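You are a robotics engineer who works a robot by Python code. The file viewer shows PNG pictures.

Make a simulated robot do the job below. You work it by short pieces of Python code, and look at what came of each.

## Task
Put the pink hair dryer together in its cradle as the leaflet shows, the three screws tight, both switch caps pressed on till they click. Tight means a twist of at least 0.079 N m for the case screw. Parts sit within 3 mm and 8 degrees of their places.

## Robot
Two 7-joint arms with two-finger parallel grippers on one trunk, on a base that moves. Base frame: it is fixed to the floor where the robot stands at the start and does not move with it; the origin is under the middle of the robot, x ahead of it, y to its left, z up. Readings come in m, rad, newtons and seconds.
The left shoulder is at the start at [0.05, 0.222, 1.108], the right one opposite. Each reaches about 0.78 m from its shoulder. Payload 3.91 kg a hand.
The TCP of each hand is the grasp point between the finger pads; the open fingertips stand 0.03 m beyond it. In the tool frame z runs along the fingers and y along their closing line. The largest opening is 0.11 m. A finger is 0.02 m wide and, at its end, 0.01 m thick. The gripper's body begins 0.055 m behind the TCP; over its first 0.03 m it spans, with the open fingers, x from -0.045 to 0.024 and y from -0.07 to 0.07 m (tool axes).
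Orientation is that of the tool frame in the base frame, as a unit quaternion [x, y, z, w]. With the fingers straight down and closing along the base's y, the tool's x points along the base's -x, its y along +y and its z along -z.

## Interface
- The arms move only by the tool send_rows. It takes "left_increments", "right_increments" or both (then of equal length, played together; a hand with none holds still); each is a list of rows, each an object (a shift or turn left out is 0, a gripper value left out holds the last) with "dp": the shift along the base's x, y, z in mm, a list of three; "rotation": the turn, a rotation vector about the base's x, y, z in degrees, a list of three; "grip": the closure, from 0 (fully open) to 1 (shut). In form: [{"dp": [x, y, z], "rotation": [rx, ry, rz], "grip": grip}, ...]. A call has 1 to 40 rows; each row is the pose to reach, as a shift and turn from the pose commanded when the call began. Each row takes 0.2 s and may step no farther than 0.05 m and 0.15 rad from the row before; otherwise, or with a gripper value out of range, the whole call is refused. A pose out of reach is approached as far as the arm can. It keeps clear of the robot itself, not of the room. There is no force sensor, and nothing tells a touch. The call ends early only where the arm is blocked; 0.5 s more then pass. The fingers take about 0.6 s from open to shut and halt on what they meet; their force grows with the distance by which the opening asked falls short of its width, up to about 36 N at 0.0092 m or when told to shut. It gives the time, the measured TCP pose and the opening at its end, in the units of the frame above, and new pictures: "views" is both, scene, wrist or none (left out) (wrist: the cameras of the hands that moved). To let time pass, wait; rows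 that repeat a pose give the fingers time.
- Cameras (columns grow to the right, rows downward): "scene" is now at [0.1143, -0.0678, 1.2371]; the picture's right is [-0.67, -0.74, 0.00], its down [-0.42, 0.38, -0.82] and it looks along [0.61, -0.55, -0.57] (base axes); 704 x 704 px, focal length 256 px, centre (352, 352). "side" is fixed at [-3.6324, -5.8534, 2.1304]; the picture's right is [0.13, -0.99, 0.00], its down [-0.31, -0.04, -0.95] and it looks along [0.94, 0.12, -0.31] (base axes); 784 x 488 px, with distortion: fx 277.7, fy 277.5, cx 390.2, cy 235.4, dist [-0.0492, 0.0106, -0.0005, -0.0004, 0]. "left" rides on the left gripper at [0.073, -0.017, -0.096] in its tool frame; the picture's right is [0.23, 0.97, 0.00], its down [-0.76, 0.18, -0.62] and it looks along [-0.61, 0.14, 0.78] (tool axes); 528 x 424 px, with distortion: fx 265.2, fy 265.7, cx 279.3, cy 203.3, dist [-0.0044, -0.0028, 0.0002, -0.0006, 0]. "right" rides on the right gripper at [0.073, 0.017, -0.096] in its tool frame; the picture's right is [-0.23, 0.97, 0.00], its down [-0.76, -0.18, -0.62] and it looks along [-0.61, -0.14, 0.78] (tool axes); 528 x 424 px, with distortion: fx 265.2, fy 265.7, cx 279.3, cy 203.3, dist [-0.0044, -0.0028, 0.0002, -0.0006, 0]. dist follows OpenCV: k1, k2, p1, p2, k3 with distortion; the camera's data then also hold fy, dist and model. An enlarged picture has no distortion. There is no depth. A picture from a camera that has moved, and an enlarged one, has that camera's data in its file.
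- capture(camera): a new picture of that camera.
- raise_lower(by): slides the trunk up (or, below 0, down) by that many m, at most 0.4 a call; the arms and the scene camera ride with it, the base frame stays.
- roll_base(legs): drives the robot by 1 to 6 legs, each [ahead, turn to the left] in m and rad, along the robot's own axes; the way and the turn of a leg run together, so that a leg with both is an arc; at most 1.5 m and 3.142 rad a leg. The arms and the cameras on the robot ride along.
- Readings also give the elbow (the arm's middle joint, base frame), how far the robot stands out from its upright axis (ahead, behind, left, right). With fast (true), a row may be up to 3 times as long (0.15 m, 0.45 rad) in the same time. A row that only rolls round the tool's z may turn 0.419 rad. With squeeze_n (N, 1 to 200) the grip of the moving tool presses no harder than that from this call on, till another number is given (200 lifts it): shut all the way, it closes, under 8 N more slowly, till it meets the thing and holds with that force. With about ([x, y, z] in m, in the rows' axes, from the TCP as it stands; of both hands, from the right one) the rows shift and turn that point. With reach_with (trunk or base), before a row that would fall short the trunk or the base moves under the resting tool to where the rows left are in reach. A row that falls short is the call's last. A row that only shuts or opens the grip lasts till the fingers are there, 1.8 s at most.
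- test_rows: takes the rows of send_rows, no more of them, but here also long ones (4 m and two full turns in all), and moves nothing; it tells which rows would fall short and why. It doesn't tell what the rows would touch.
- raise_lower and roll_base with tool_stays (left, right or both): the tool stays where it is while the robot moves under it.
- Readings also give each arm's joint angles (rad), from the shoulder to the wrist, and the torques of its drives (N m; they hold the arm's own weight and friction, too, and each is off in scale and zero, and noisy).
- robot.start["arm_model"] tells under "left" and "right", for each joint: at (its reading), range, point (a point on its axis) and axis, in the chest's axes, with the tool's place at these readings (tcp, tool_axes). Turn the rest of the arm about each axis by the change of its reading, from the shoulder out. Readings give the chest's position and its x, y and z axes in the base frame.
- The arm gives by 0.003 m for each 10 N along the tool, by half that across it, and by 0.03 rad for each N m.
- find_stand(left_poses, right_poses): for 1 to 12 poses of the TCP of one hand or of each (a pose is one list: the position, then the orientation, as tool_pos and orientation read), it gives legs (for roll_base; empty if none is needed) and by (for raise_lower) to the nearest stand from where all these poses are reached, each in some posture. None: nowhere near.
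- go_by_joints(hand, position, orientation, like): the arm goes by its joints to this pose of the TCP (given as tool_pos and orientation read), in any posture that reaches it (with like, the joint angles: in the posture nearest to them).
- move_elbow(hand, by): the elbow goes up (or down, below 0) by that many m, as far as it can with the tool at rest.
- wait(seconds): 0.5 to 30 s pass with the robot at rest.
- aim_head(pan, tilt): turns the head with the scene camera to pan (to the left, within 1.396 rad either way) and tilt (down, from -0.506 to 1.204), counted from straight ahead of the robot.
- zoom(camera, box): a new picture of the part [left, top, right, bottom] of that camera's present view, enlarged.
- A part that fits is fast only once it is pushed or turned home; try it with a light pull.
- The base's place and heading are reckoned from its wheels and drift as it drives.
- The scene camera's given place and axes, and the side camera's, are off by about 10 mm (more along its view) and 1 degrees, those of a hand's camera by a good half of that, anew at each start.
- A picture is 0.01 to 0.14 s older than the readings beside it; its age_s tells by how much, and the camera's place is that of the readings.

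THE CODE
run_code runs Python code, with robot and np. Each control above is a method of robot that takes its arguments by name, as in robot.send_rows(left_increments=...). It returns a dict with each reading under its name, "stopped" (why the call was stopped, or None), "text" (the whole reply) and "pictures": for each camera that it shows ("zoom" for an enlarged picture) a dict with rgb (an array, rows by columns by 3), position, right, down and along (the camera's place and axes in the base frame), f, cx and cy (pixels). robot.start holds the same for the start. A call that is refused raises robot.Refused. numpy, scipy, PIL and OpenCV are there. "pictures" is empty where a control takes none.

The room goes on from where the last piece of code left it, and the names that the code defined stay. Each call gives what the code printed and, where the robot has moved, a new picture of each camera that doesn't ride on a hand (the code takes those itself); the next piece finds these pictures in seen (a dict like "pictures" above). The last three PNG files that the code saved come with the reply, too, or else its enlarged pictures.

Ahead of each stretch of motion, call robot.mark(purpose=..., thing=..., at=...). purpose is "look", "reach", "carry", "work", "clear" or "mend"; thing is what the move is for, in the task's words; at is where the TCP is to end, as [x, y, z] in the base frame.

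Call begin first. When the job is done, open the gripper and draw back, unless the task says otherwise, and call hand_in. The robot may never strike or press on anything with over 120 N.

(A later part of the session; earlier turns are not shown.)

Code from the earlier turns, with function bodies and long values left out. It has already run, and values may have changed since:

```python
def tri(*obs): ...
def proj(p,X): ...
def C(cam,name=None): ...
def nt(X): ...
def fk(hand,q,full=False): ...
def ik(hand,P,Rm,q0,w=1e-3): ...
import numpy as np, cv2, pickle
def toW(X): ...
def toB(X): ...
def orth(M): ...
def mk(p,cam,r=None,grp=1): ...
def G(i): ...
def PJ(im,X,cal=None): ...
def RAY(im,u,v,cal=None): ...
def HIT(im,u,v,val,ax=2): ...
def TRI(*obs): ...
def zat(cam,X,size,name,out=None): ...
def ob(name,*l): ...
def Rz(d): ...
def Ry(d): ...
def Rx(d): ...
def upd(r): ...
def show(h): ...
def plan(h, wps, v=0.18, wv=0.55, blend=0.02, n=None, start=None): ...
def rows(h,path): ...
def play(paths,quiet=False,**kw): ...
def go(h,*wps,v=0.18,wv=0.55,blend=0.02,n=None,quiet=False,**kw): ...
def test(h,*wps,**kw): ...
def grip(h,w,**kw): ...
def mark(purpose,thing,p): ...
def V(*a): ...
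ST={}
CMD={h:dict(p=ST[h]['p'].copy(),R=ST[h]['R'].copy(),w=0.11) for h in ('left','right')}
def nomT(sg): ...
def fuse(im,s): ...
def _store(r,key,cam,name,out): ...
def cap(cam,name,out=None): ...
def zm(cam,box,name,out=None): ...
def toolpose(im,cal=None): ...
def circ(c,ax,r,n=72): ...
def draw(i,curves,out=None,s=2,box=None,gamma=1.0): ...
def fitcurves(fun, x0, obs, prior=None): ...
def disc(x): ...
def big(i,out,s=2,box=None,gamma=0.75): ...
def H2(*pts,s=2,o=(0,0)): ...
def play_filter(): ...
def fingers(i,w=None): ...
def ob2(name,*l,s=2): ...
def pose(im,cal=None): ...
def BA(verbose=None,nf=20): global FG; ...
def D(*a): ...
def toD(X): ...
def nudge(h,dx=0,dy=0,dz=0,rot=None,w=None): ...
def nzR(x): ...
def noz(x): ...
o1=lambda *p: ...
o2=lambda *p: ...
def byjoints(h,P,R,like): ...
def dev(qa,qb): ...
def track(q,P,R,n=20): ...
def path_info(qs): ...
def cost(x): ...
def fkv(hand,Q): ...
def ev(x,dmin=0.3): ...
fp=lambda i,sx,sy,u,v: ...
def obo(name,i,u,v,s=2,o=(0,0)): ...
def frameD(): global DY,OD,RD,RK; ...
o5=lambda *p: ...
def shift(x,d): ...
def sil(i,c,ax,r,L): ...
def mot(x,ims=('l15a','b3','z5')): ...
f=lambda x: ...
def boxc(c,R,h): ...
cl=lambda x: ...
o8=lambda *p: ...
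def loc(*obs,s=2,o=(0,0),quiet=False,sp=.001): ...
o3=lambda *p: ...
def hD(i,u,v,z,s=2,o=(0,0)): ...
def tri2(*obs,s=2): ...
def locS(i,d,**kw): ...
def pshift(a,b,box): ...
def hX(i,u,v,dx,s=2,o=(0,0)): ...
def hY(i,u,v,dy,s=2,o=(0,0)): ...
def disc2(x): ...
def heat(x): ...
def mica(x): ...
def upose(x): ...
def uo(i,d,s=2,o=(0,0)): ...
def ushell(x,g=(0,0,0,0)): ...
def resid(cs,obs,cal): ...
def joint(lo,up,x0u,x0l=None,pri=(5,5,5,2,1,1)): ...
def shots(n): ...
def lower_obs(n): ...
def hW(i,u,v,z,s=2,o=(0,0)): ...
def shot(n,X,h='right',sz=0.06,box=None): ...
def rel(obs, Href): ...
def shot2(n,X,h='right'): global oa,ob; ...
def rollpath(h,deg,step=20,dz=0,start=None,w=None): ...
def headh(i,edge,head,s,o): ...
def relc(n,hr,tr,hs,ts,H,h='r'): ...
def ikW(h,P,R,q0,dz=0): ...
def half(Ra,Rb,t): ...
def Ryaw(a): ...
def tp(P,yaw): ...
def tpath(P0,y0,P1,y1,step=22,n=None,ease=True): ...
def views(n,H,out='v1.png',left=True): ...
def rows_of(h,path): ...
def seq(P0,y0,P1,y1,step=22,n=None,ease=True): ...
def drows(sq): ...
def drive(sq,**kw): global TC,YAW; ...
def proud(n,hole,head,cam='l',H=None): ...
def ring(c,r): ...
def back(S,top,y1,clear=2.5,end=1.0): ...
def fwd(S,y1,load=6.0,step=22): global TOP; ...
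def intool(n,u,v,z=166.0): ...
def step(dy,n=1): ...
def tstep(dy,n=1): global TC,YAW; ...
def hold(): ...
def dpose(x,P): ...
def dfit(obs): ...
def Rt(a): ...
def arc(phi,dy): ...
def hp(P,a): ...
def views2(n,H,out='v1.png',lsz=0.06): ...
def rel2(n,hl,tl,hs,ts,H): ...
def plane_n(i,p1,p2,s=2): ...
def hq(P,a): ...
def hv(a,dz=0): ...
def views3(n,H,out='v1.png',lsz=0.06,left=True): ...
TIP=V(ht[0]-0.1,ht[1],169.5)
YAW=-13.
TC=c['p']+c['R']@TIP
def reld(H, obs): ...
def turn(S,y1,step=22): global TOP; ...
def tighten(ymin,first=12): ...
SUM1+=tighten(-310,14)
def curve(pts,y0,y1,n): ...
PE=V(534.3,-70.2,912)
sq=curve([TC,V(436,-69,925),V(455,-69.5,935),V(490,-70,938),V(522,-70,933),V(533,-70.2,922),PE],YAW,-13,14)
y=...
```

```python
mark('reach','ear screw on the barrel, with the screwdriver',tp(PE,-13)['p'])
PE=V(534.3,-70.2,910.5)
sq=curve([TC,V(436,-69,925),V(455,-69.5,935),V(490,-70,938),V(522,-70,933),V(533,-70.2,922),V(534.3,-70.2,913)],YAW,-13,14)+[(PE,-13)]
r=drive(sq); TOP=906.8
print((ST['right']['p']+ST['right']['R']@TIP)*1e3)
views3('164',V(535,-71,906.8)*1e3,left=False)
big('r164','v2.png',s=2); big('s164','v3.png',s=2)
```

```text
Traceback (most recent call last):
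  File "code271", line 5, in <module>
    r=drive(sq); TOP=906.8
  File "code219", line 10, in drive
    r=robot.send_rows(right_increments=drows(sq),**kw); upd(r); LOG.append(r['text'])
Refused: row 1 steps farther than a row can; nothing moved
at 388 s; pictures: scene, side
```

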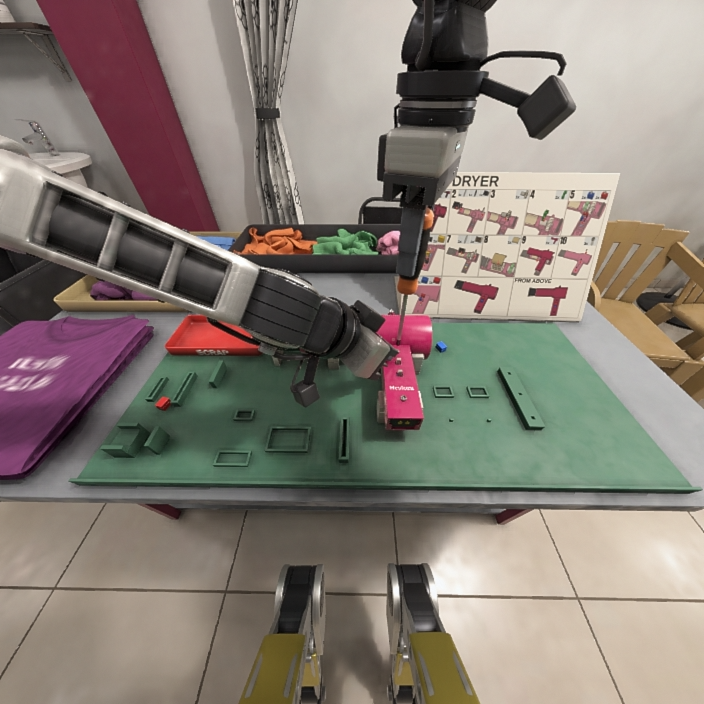

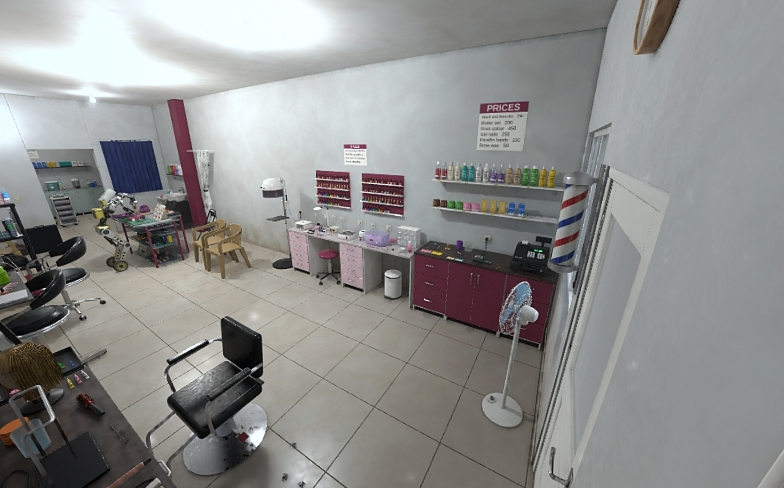

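```python
PE=V(534.3,-70.2,911)
sq=curve([TC,V(436,-69,925),V(455,-69.5,936),V(490,-70,940),V(522,-70,935),V(533,-70.2,923),V(534.3,-70.2,914)],YAW,-13,15)+[(V(534.3,-70.2,912),-13),(PE,-13)]
r=drive(sq,fast=True); TOP=906.8
print((ST['right']['p']+ST['right']['R']@TIP)*1e3)
views3('164',V(535,-71,906.8)*1e3,left=False)
big('r164','v2.png',s=2); big('s164','v3.png',s=2)
```

```text
right t 392.0 p [ 535.7  -68.6 1081.5] err [-0.5  1.2  1. ] rerr [-0.1  -0.12 -0.15] w 29.0 q [ 1.94  0.19 -1.66  0.99 -1.26  1.76 -2.11] chest [   0.1   -0.1 1106.8]
tq [15.65  1.09  4.45 -1.52  0.1  -0.12  0.  ]
[534.1229 -69.2627 911.9972]
at 392 s; pictures: scene, side, v1.png, v2.png, v3.png
```

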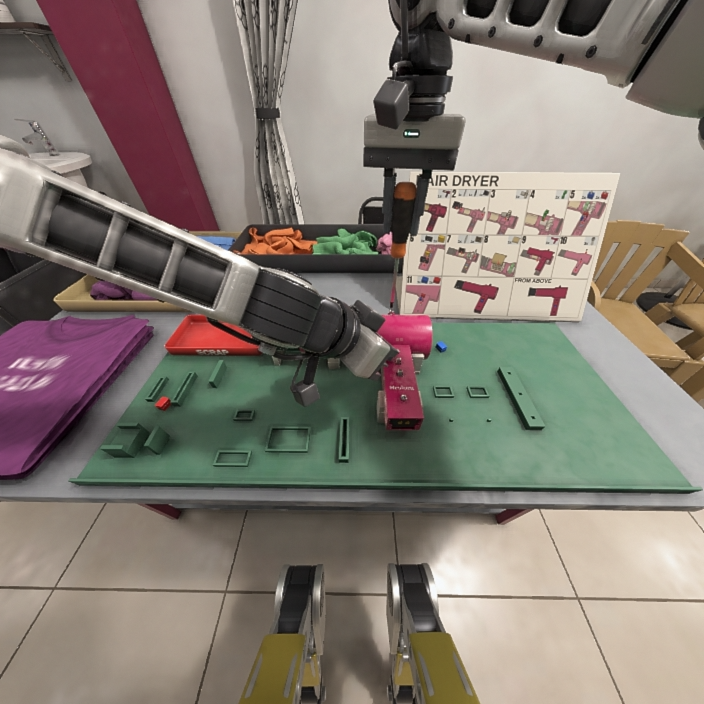

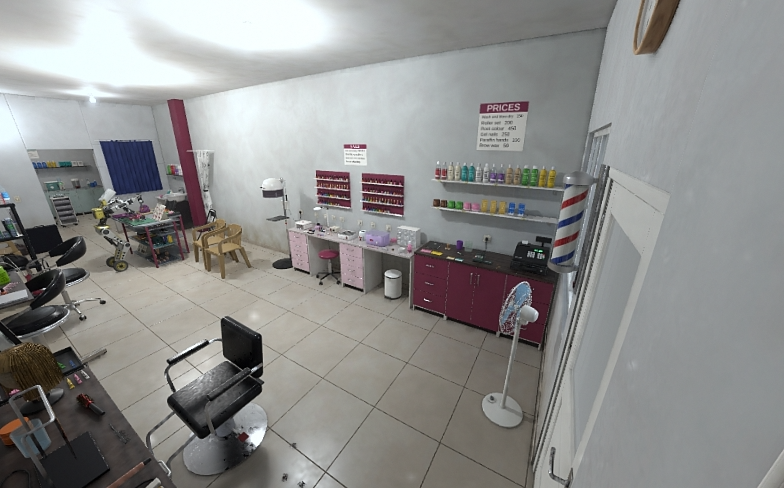

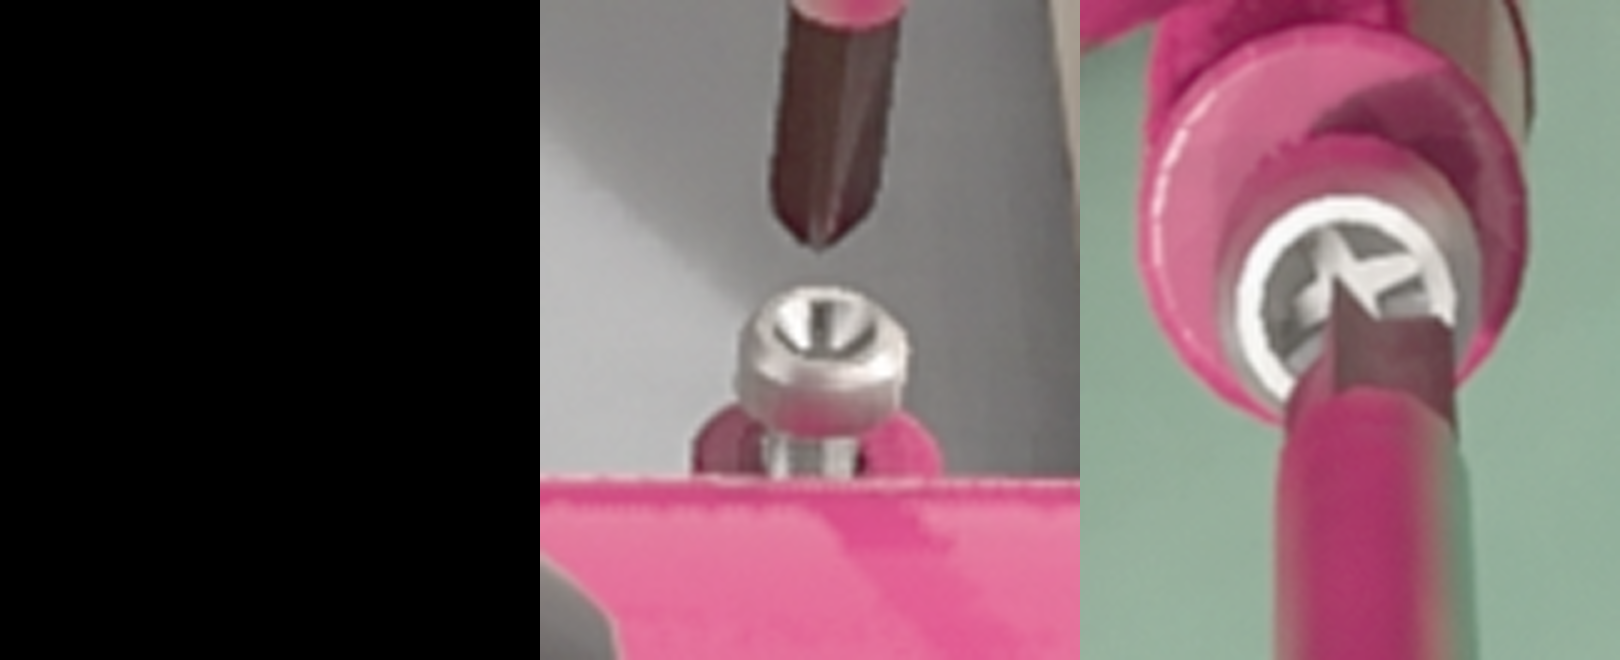

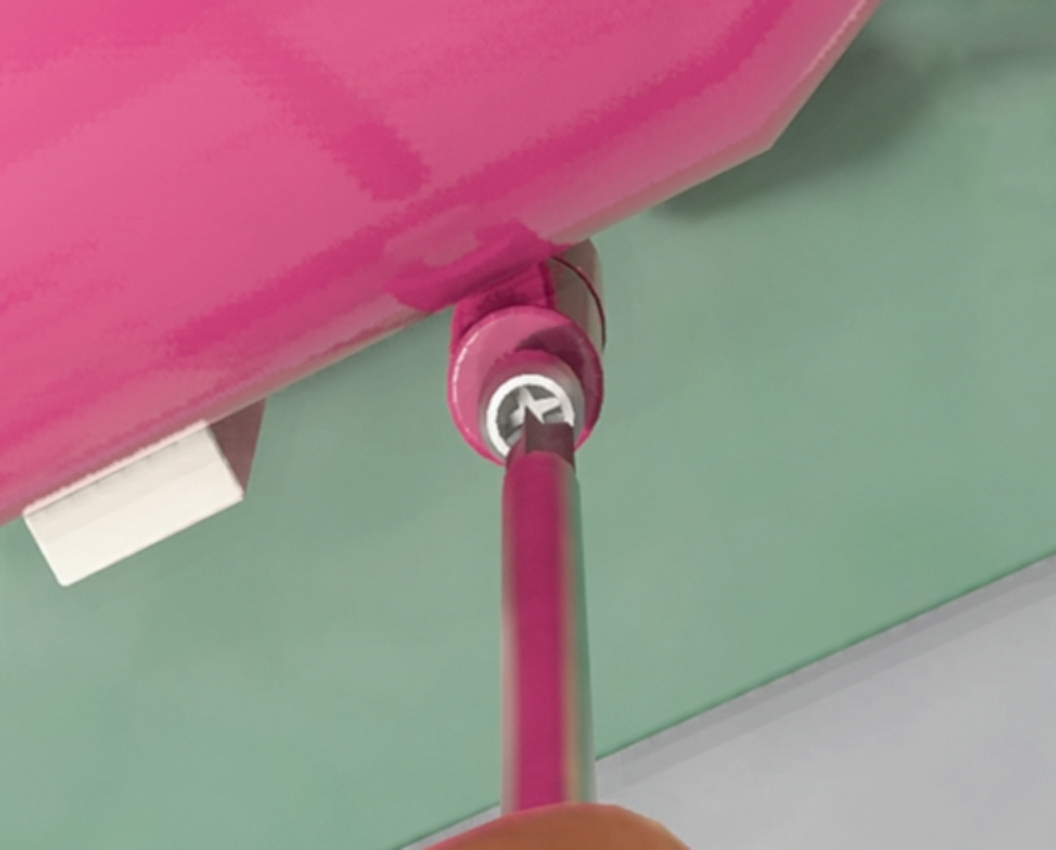

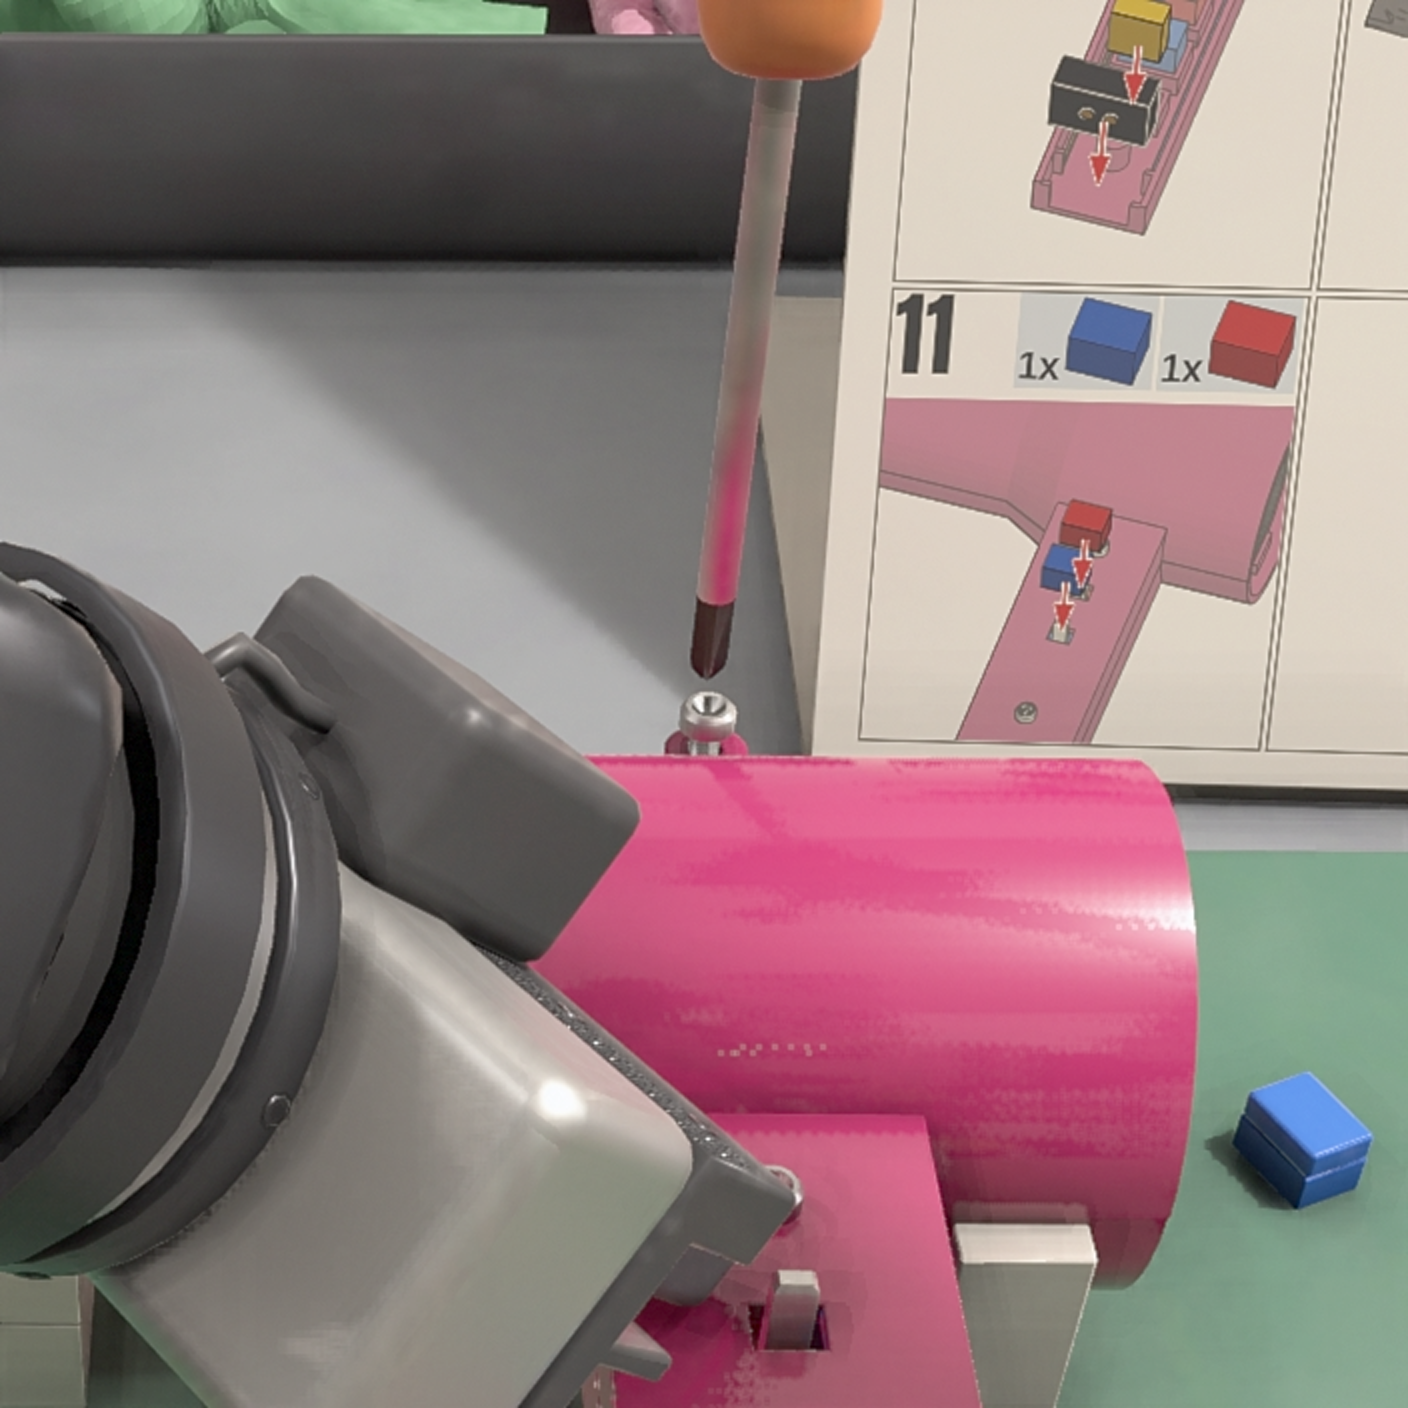

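```python
def reld3(n,H,sh,st,rh,rt):
    return reld(H,[('s'+n,(0,0),(np.array(st)-sh)/3.),('r'+n,(0,0),(np.array(rt)-rh)/2.5)])
d=reld3('164',(535,-71,906.8),(824,323),(818,252),(1346,306),(1368,321))
```

```text
tip-head [-0.62  1.08  5.15] res [-0.5 -0.  -0.2  0.1]
at 392 s; pictures: none, as the robot has not moved
```

```python
SE=V(534.8,-70.9,906.8)
mark('work','ear screw on the barrel',tp(V(534.8,-70.9,900),-13)['p'])
r=drive([(V(534.8,-71.1,909),-13),(V(534.8,-71.1,907),-13),(V(534.8,-71.0,905),-13),(V(534.8,-70.9,903),-13),(V(534.8,-70.9,901.5),-13)])
print((ST['right']['p']+ST['right']['R']@TIP)*1e3); show('left')
views3('165',V(535,-71,906.8)*1e3,left=False)
```

```text
right t 393.3 p [ 537.3  -69.  1073. ] err [0.5 1.5 2. ] rerr [-0.44 -0.27 -0.26] w 29.0 q [ 1.92  0.2  -1.67  1.01 -1.27  1.74 -2.1 ] chest [  -0.1   -0.1 1106.9]
tq [14.2   0.6   4.23 -1.15  0.35 -0.23 -0.03]
[536.1279 -70.6663 903.5006]
left t 393.3 p [410.  -39.6 926.4] err [ 0.1 -0.7  3.2] rerr [-0.38 -0.37  0.01] w 0.0 q [ 1.92  0.41 -2.11  2.11 -2.36  0.57 -1.87] chest [  -0.1   -0.1 1106.9]
at 393 s; pictures: scene, side, v1.png
```

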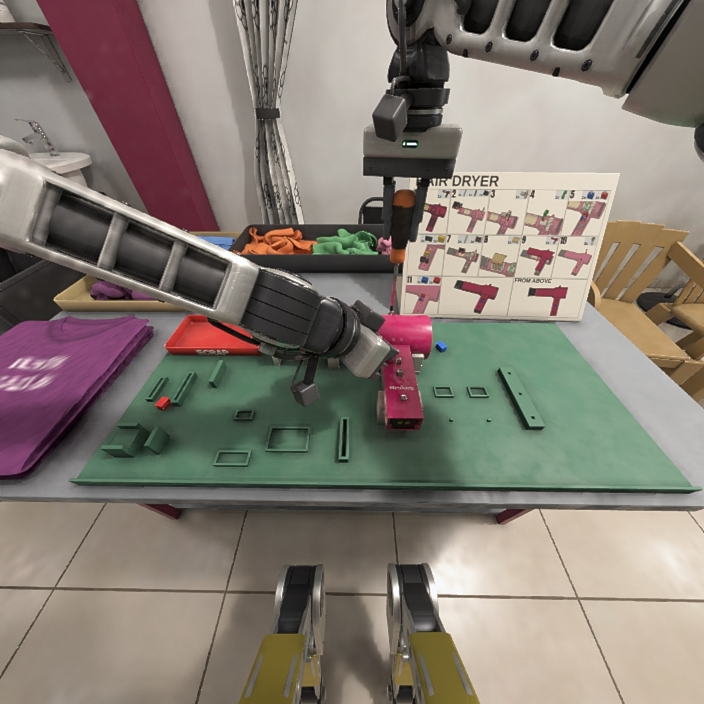

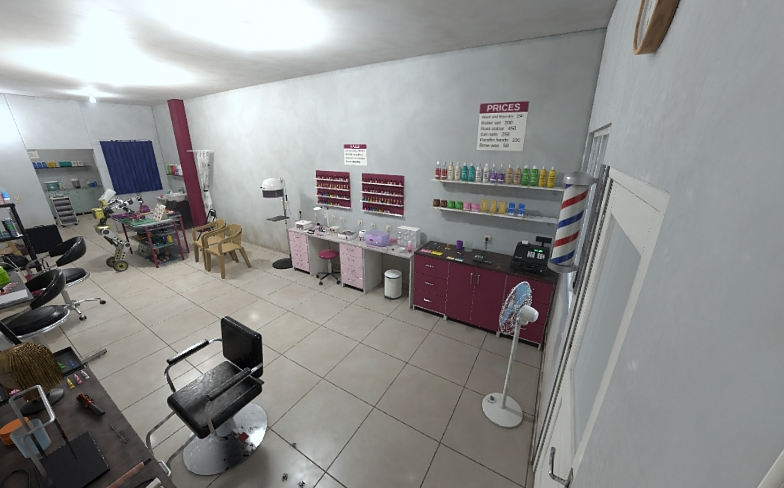

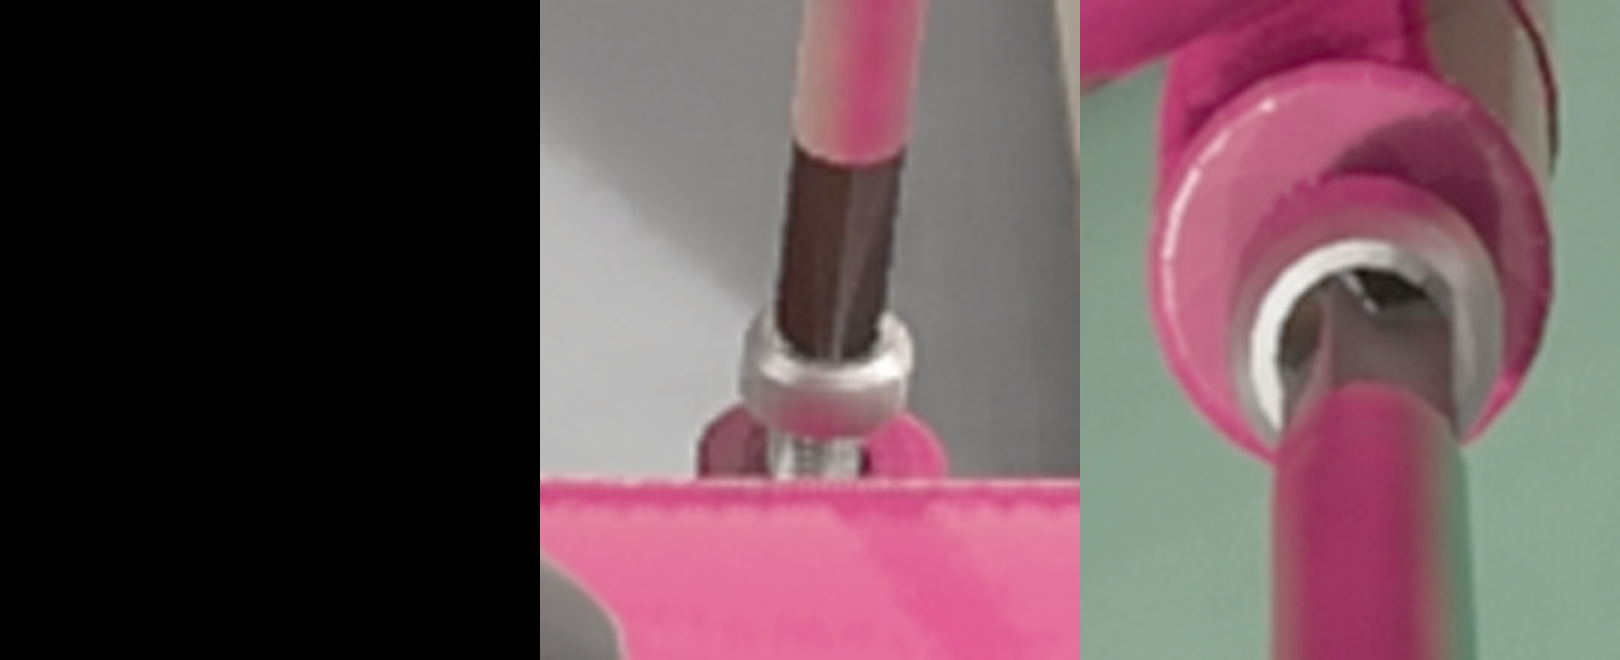

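```python
SE=V(535.0,-70.6,906.8)
r=turn(SE,-313); SUME=300
print(TOP,(ST['right']['p']+ST['right']['R']@TIP)*1e3); show('left')
views3('166',V(535,-71,TOP)*1e3,left=False)
```

```text
right t 396.6 p [ 536.   -68.9 1071.4] err [ 0.3 -0.2  1.4] rerr [-0.12 -0.23 -0.35] w 29.0 q [ 2.19  0.1  -2.23  1.01 -0.76  1.49  2.99] chest [  -0.4    0.3 1106.9]
tq [14.07  0.81  2.6  -3.83  0.13 -0.07 -0.04]
905.7583333333333 [535.9693 -71.1419 901.9032]
left t 396.6 p [410.  -39.6 926.4] err [ 0.1 -0.7  3.2] rerr [-0.38 -0.37  0.01] w 0.0 q [ 1.93  0.41 -2.11  2.11 -2.36  0.57 -1.87] chest [  -0.4    0.3 1106.9]
at 397 s; pictures: scene, side, v1.png
```

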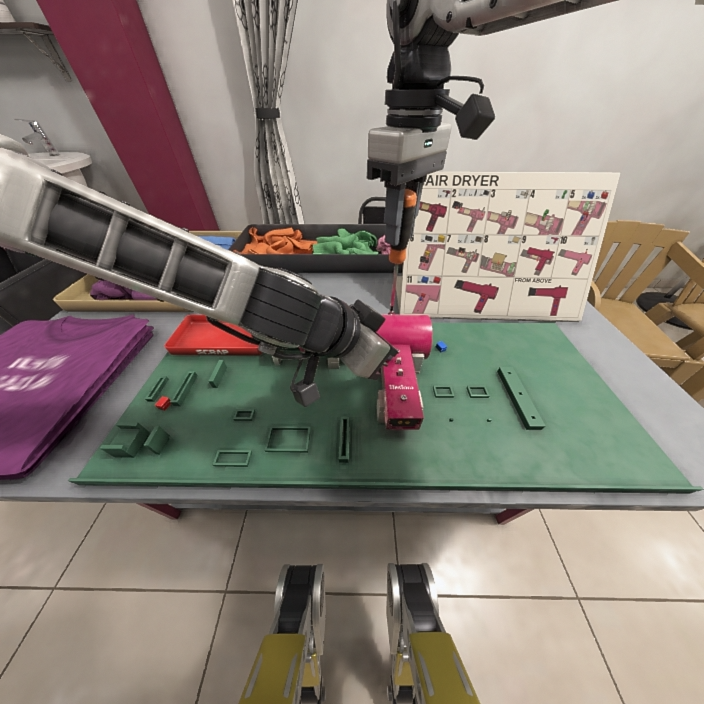

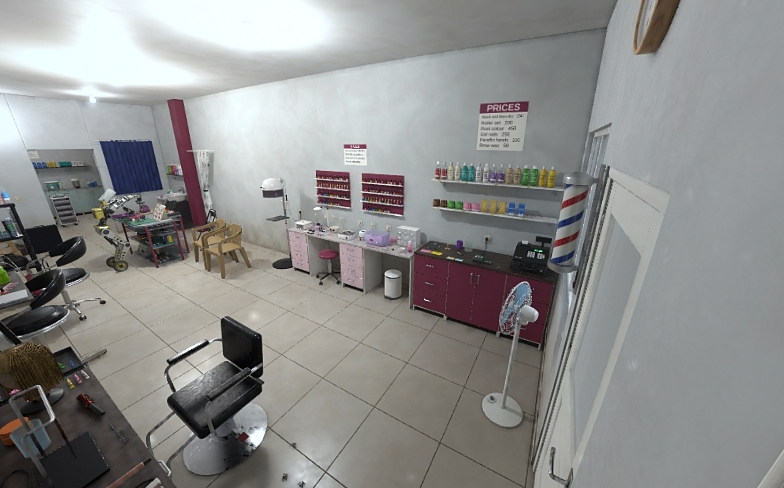

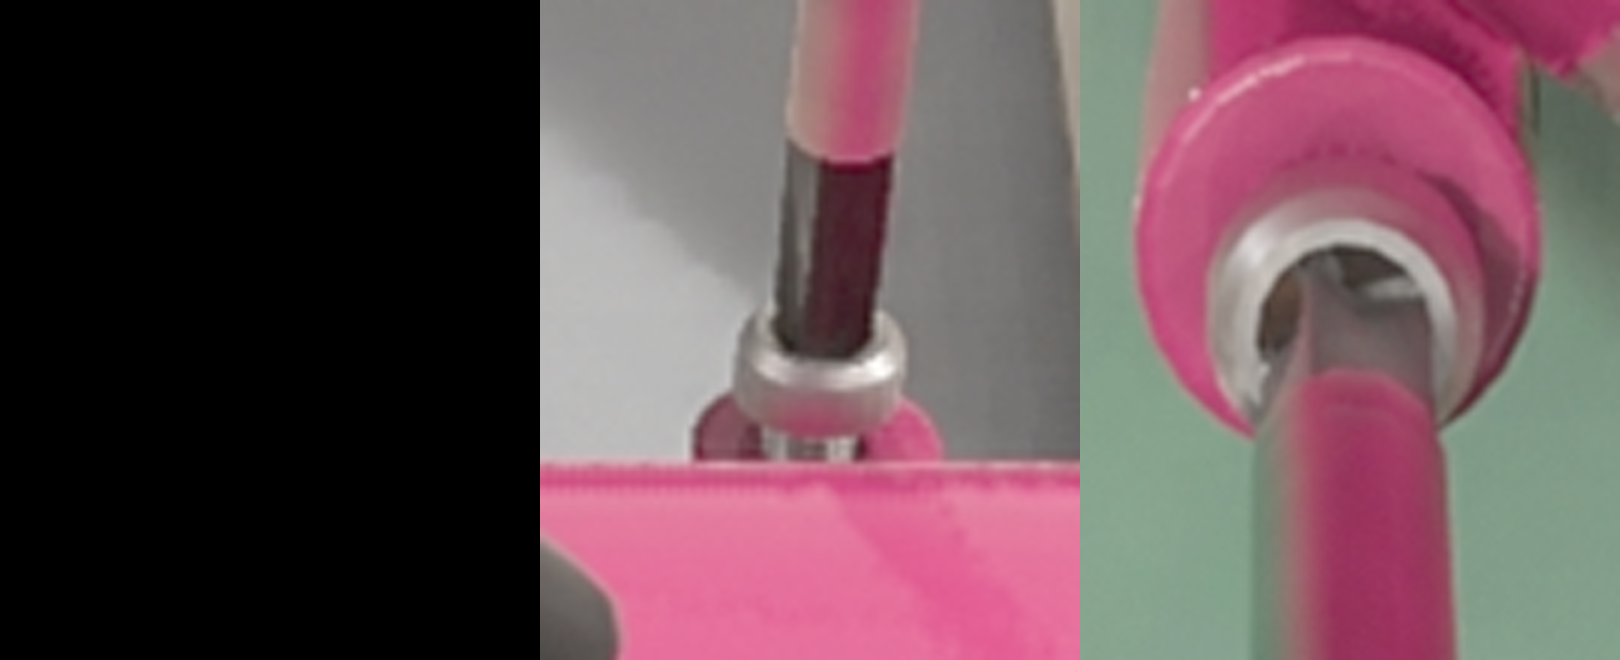

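```python
r=back(SE,TOP,-38)
print(TOP,(ST['right']['p']+ST['right']['R']@TIP)*1e3)
views3('167',V(535,-71,TOP)*1e3,left=False)
```

```text
right t 400.3 p [ 539.1  -71.2 1076.8] err [ 2.1 -0.1  0.5] rerr [-0.11  0.02 -0.02] w 29.0 q [ 1.94  0.2  -1.68  1.   -1.25  1.74 -1.68] chest [   0.7    1.8 1109.5]
tq [15.62  0.2   4.42 -2.04  0.14  0.02 -0.03]
905.7583333333333 [537.0952 -71.0364 907.2999]
at 400 s; pictures: scene, side, v1.png
```

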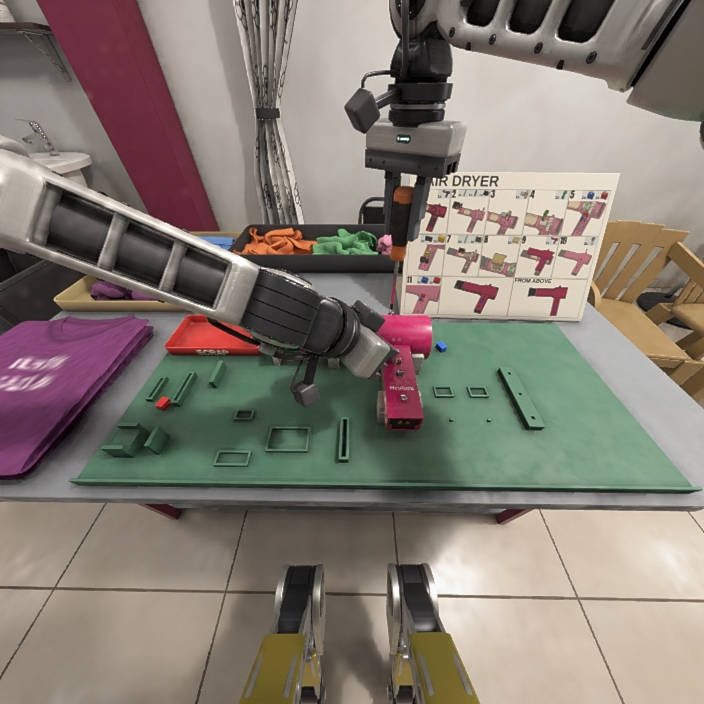

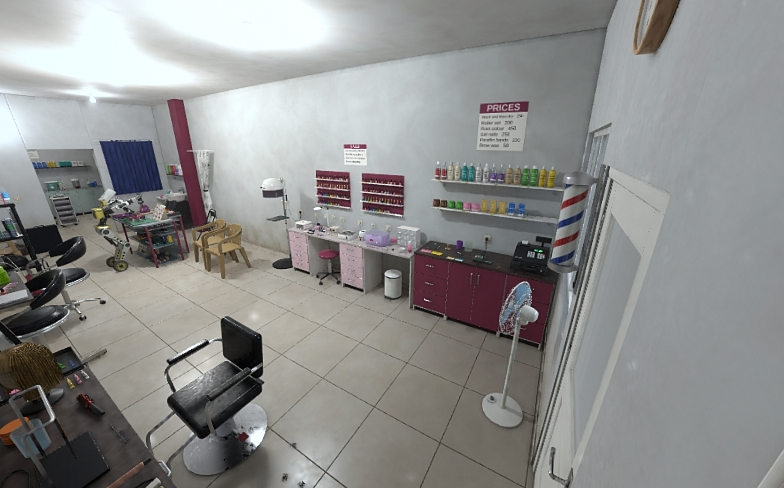

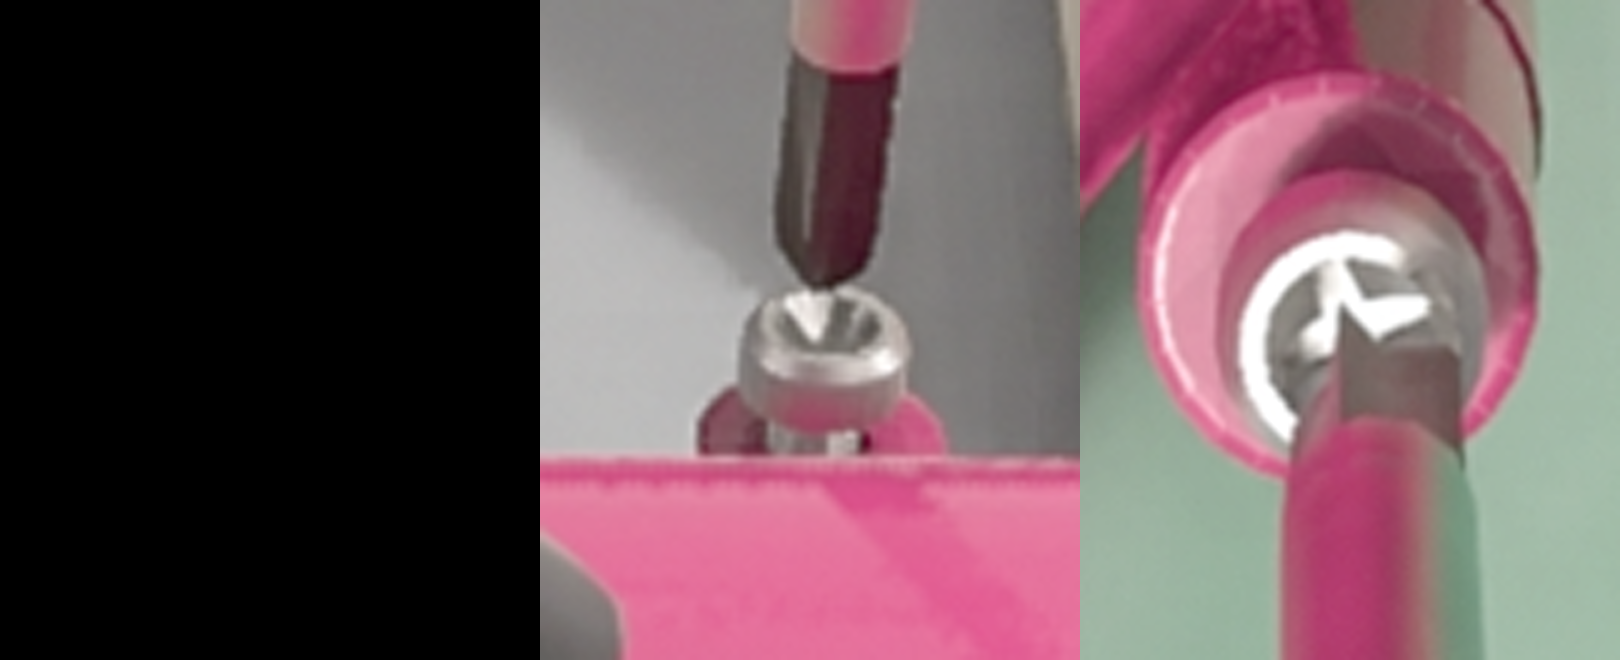

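```python
SE=V(534.8,-70.9,906.8)
r=fwd(SE,-313,load=5.7); SUME+=275
print(TOP,(ST['right']['p']+ST['right']['R']@TIP)*1e3)
views3('168',V(535,-71,TOP)*1e3,left=False)
```

```text
right t 404.3 p [ 533.7  -69.2 1071.7] err [-1.7 -0.2  3.1] rerr [ 0.1  -0.35 -0.13] w 29.0 q [ 2.2   0.1  -2.24  1.02 -0.74  1.48  2.99] chest [  -0.2    1.6 1106.1]
tq [13.08  0.44  2.29 -3.32  0.16 -0.22 -0.02]
904.8034722222222 [534.0797 -70.7731 902.1962]
at 404 s; pictures: scene, side, v1.png
```

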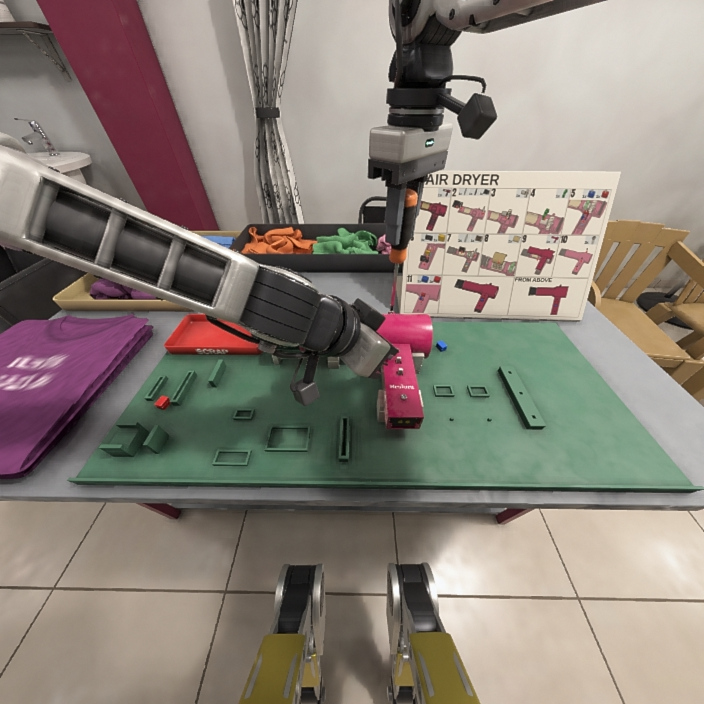

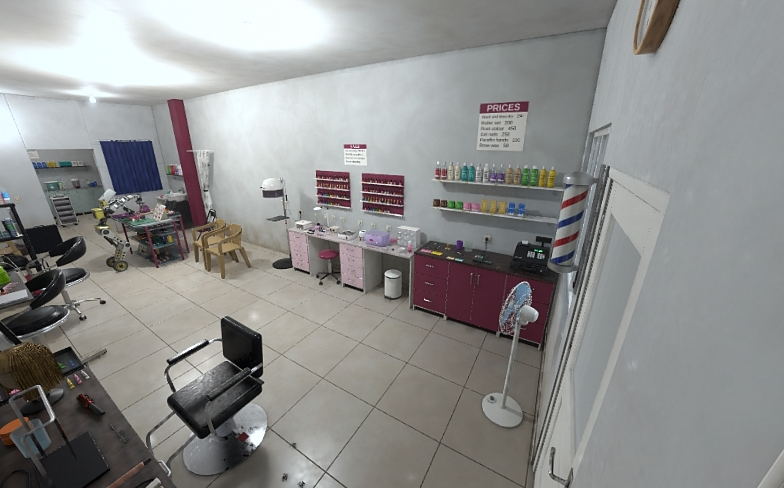

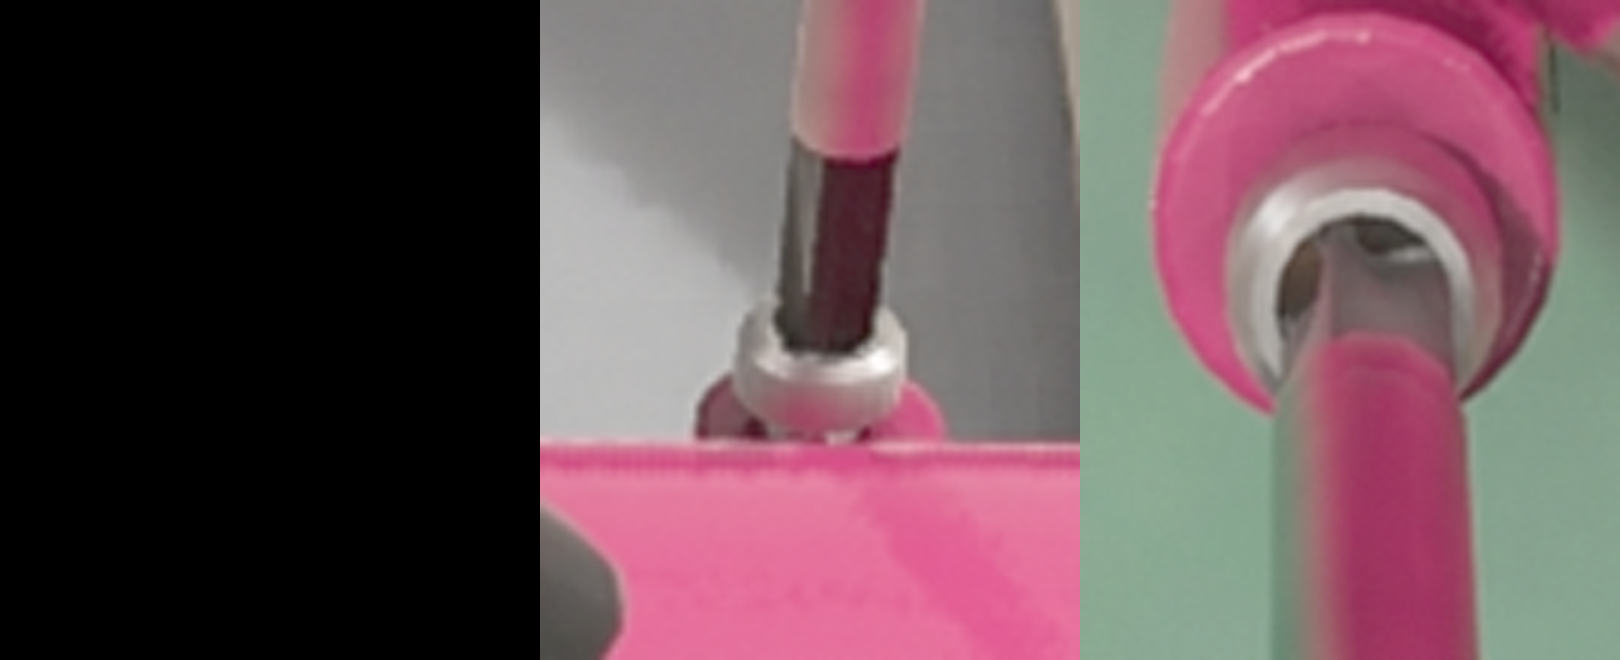

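```python
r=back(SE,TOP,-38)
print(TOP,(ST['right']['p']+ST['right']['R']@TIP)*1e3)
views3('169',V(535,-71,TOP)*1e3,left=False)
```

```text
right t 407.9 p [ 536.7  -70.7 1075.7] err [-0.   0.7  0.4] rerr [-0.1   0.13  0.07] w 29.0 q [ 1.94  0.2  -1.69  1.   -1.24  1.73 -1.67] chest [   0.2    0.1 1110.1]
tq [15.86  1.05  4.5  -1.81  0.06 -0.09  0.  ]
904.8034722222222 [534.3734 -70.4747 906.2042]
at 408 s; pictures: scene, side, v1.png
```

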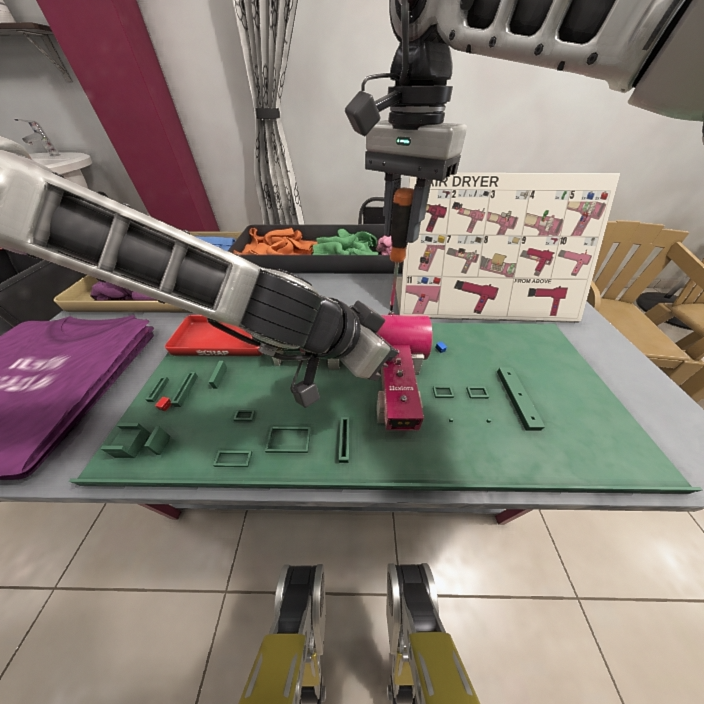

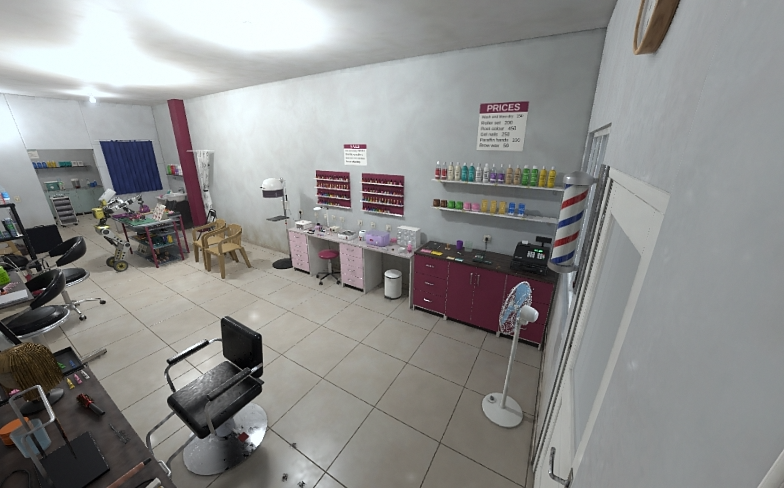

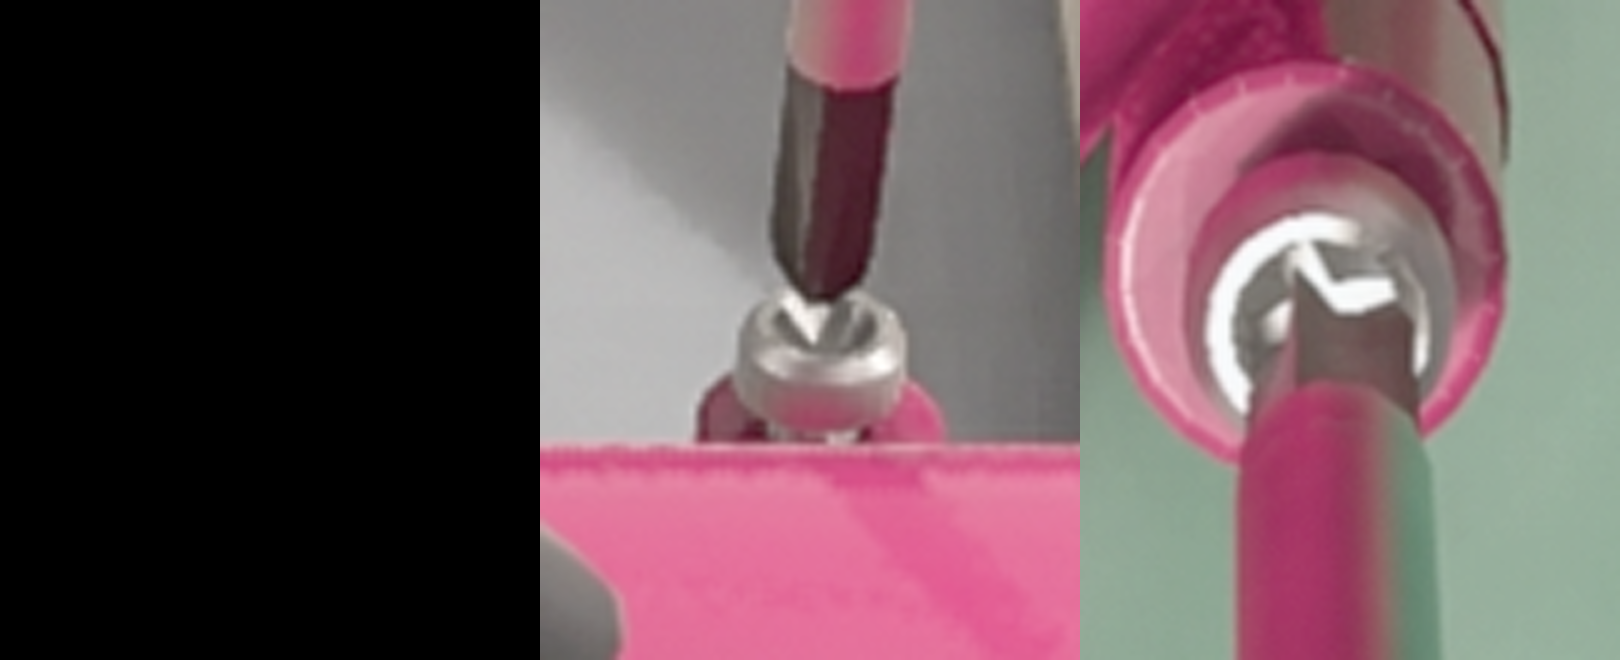

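```python
r=fwd(SE,-313,load=5.7); SUME+=275
views3('170',V(535,-71,TOP)*1e3,left=False,out='v1.png')
ze=(ST['right']['p'][2]-CMD['right']['p'][2])*1e3
if ze<4 and not r['stopped']:
    r=back(SE,TOP,-39)
    print(TOP,SUME,(ST['right']['p']+ST['right']['R']@TIP)*1e3)
    views3('171',V(535,-71,TOP)*1e3,left=False,out='v2.png')
```

```text
right t 412.0 p [ 535.1  -68.8 1071.4] err [-0.4  0.2  3.8] rerr [-0.03 -0.16 -0.24] w 29.0 q [ 2.19  0.1  -2.23  1.02 -0.75  1.48  2.99] chest [   0.2    0.9 1107.3]
tq [12.58  0.59  2.59 -3.31  0.2   0.11 -0.07]
right t 415.5 p [ 536.5  -71.5 1075.4] err [-0.2 -0.1  1.1] rerr [ 0.1  -0.13  0.05] w 29.0 q [ 1.93  0.21 -1.67  1.01 -1.26  1.74 -1.65] chest [  -0.7   -0.6 1106.3]
tq [15.63  1.04  4.66 -1.63  0.14 -0.02 -0.03]
903.8486111111112 850 [534.9553 -70.7007 905.8972]
at 416 s; pictures: scene, side, v1.png, v2.png
```

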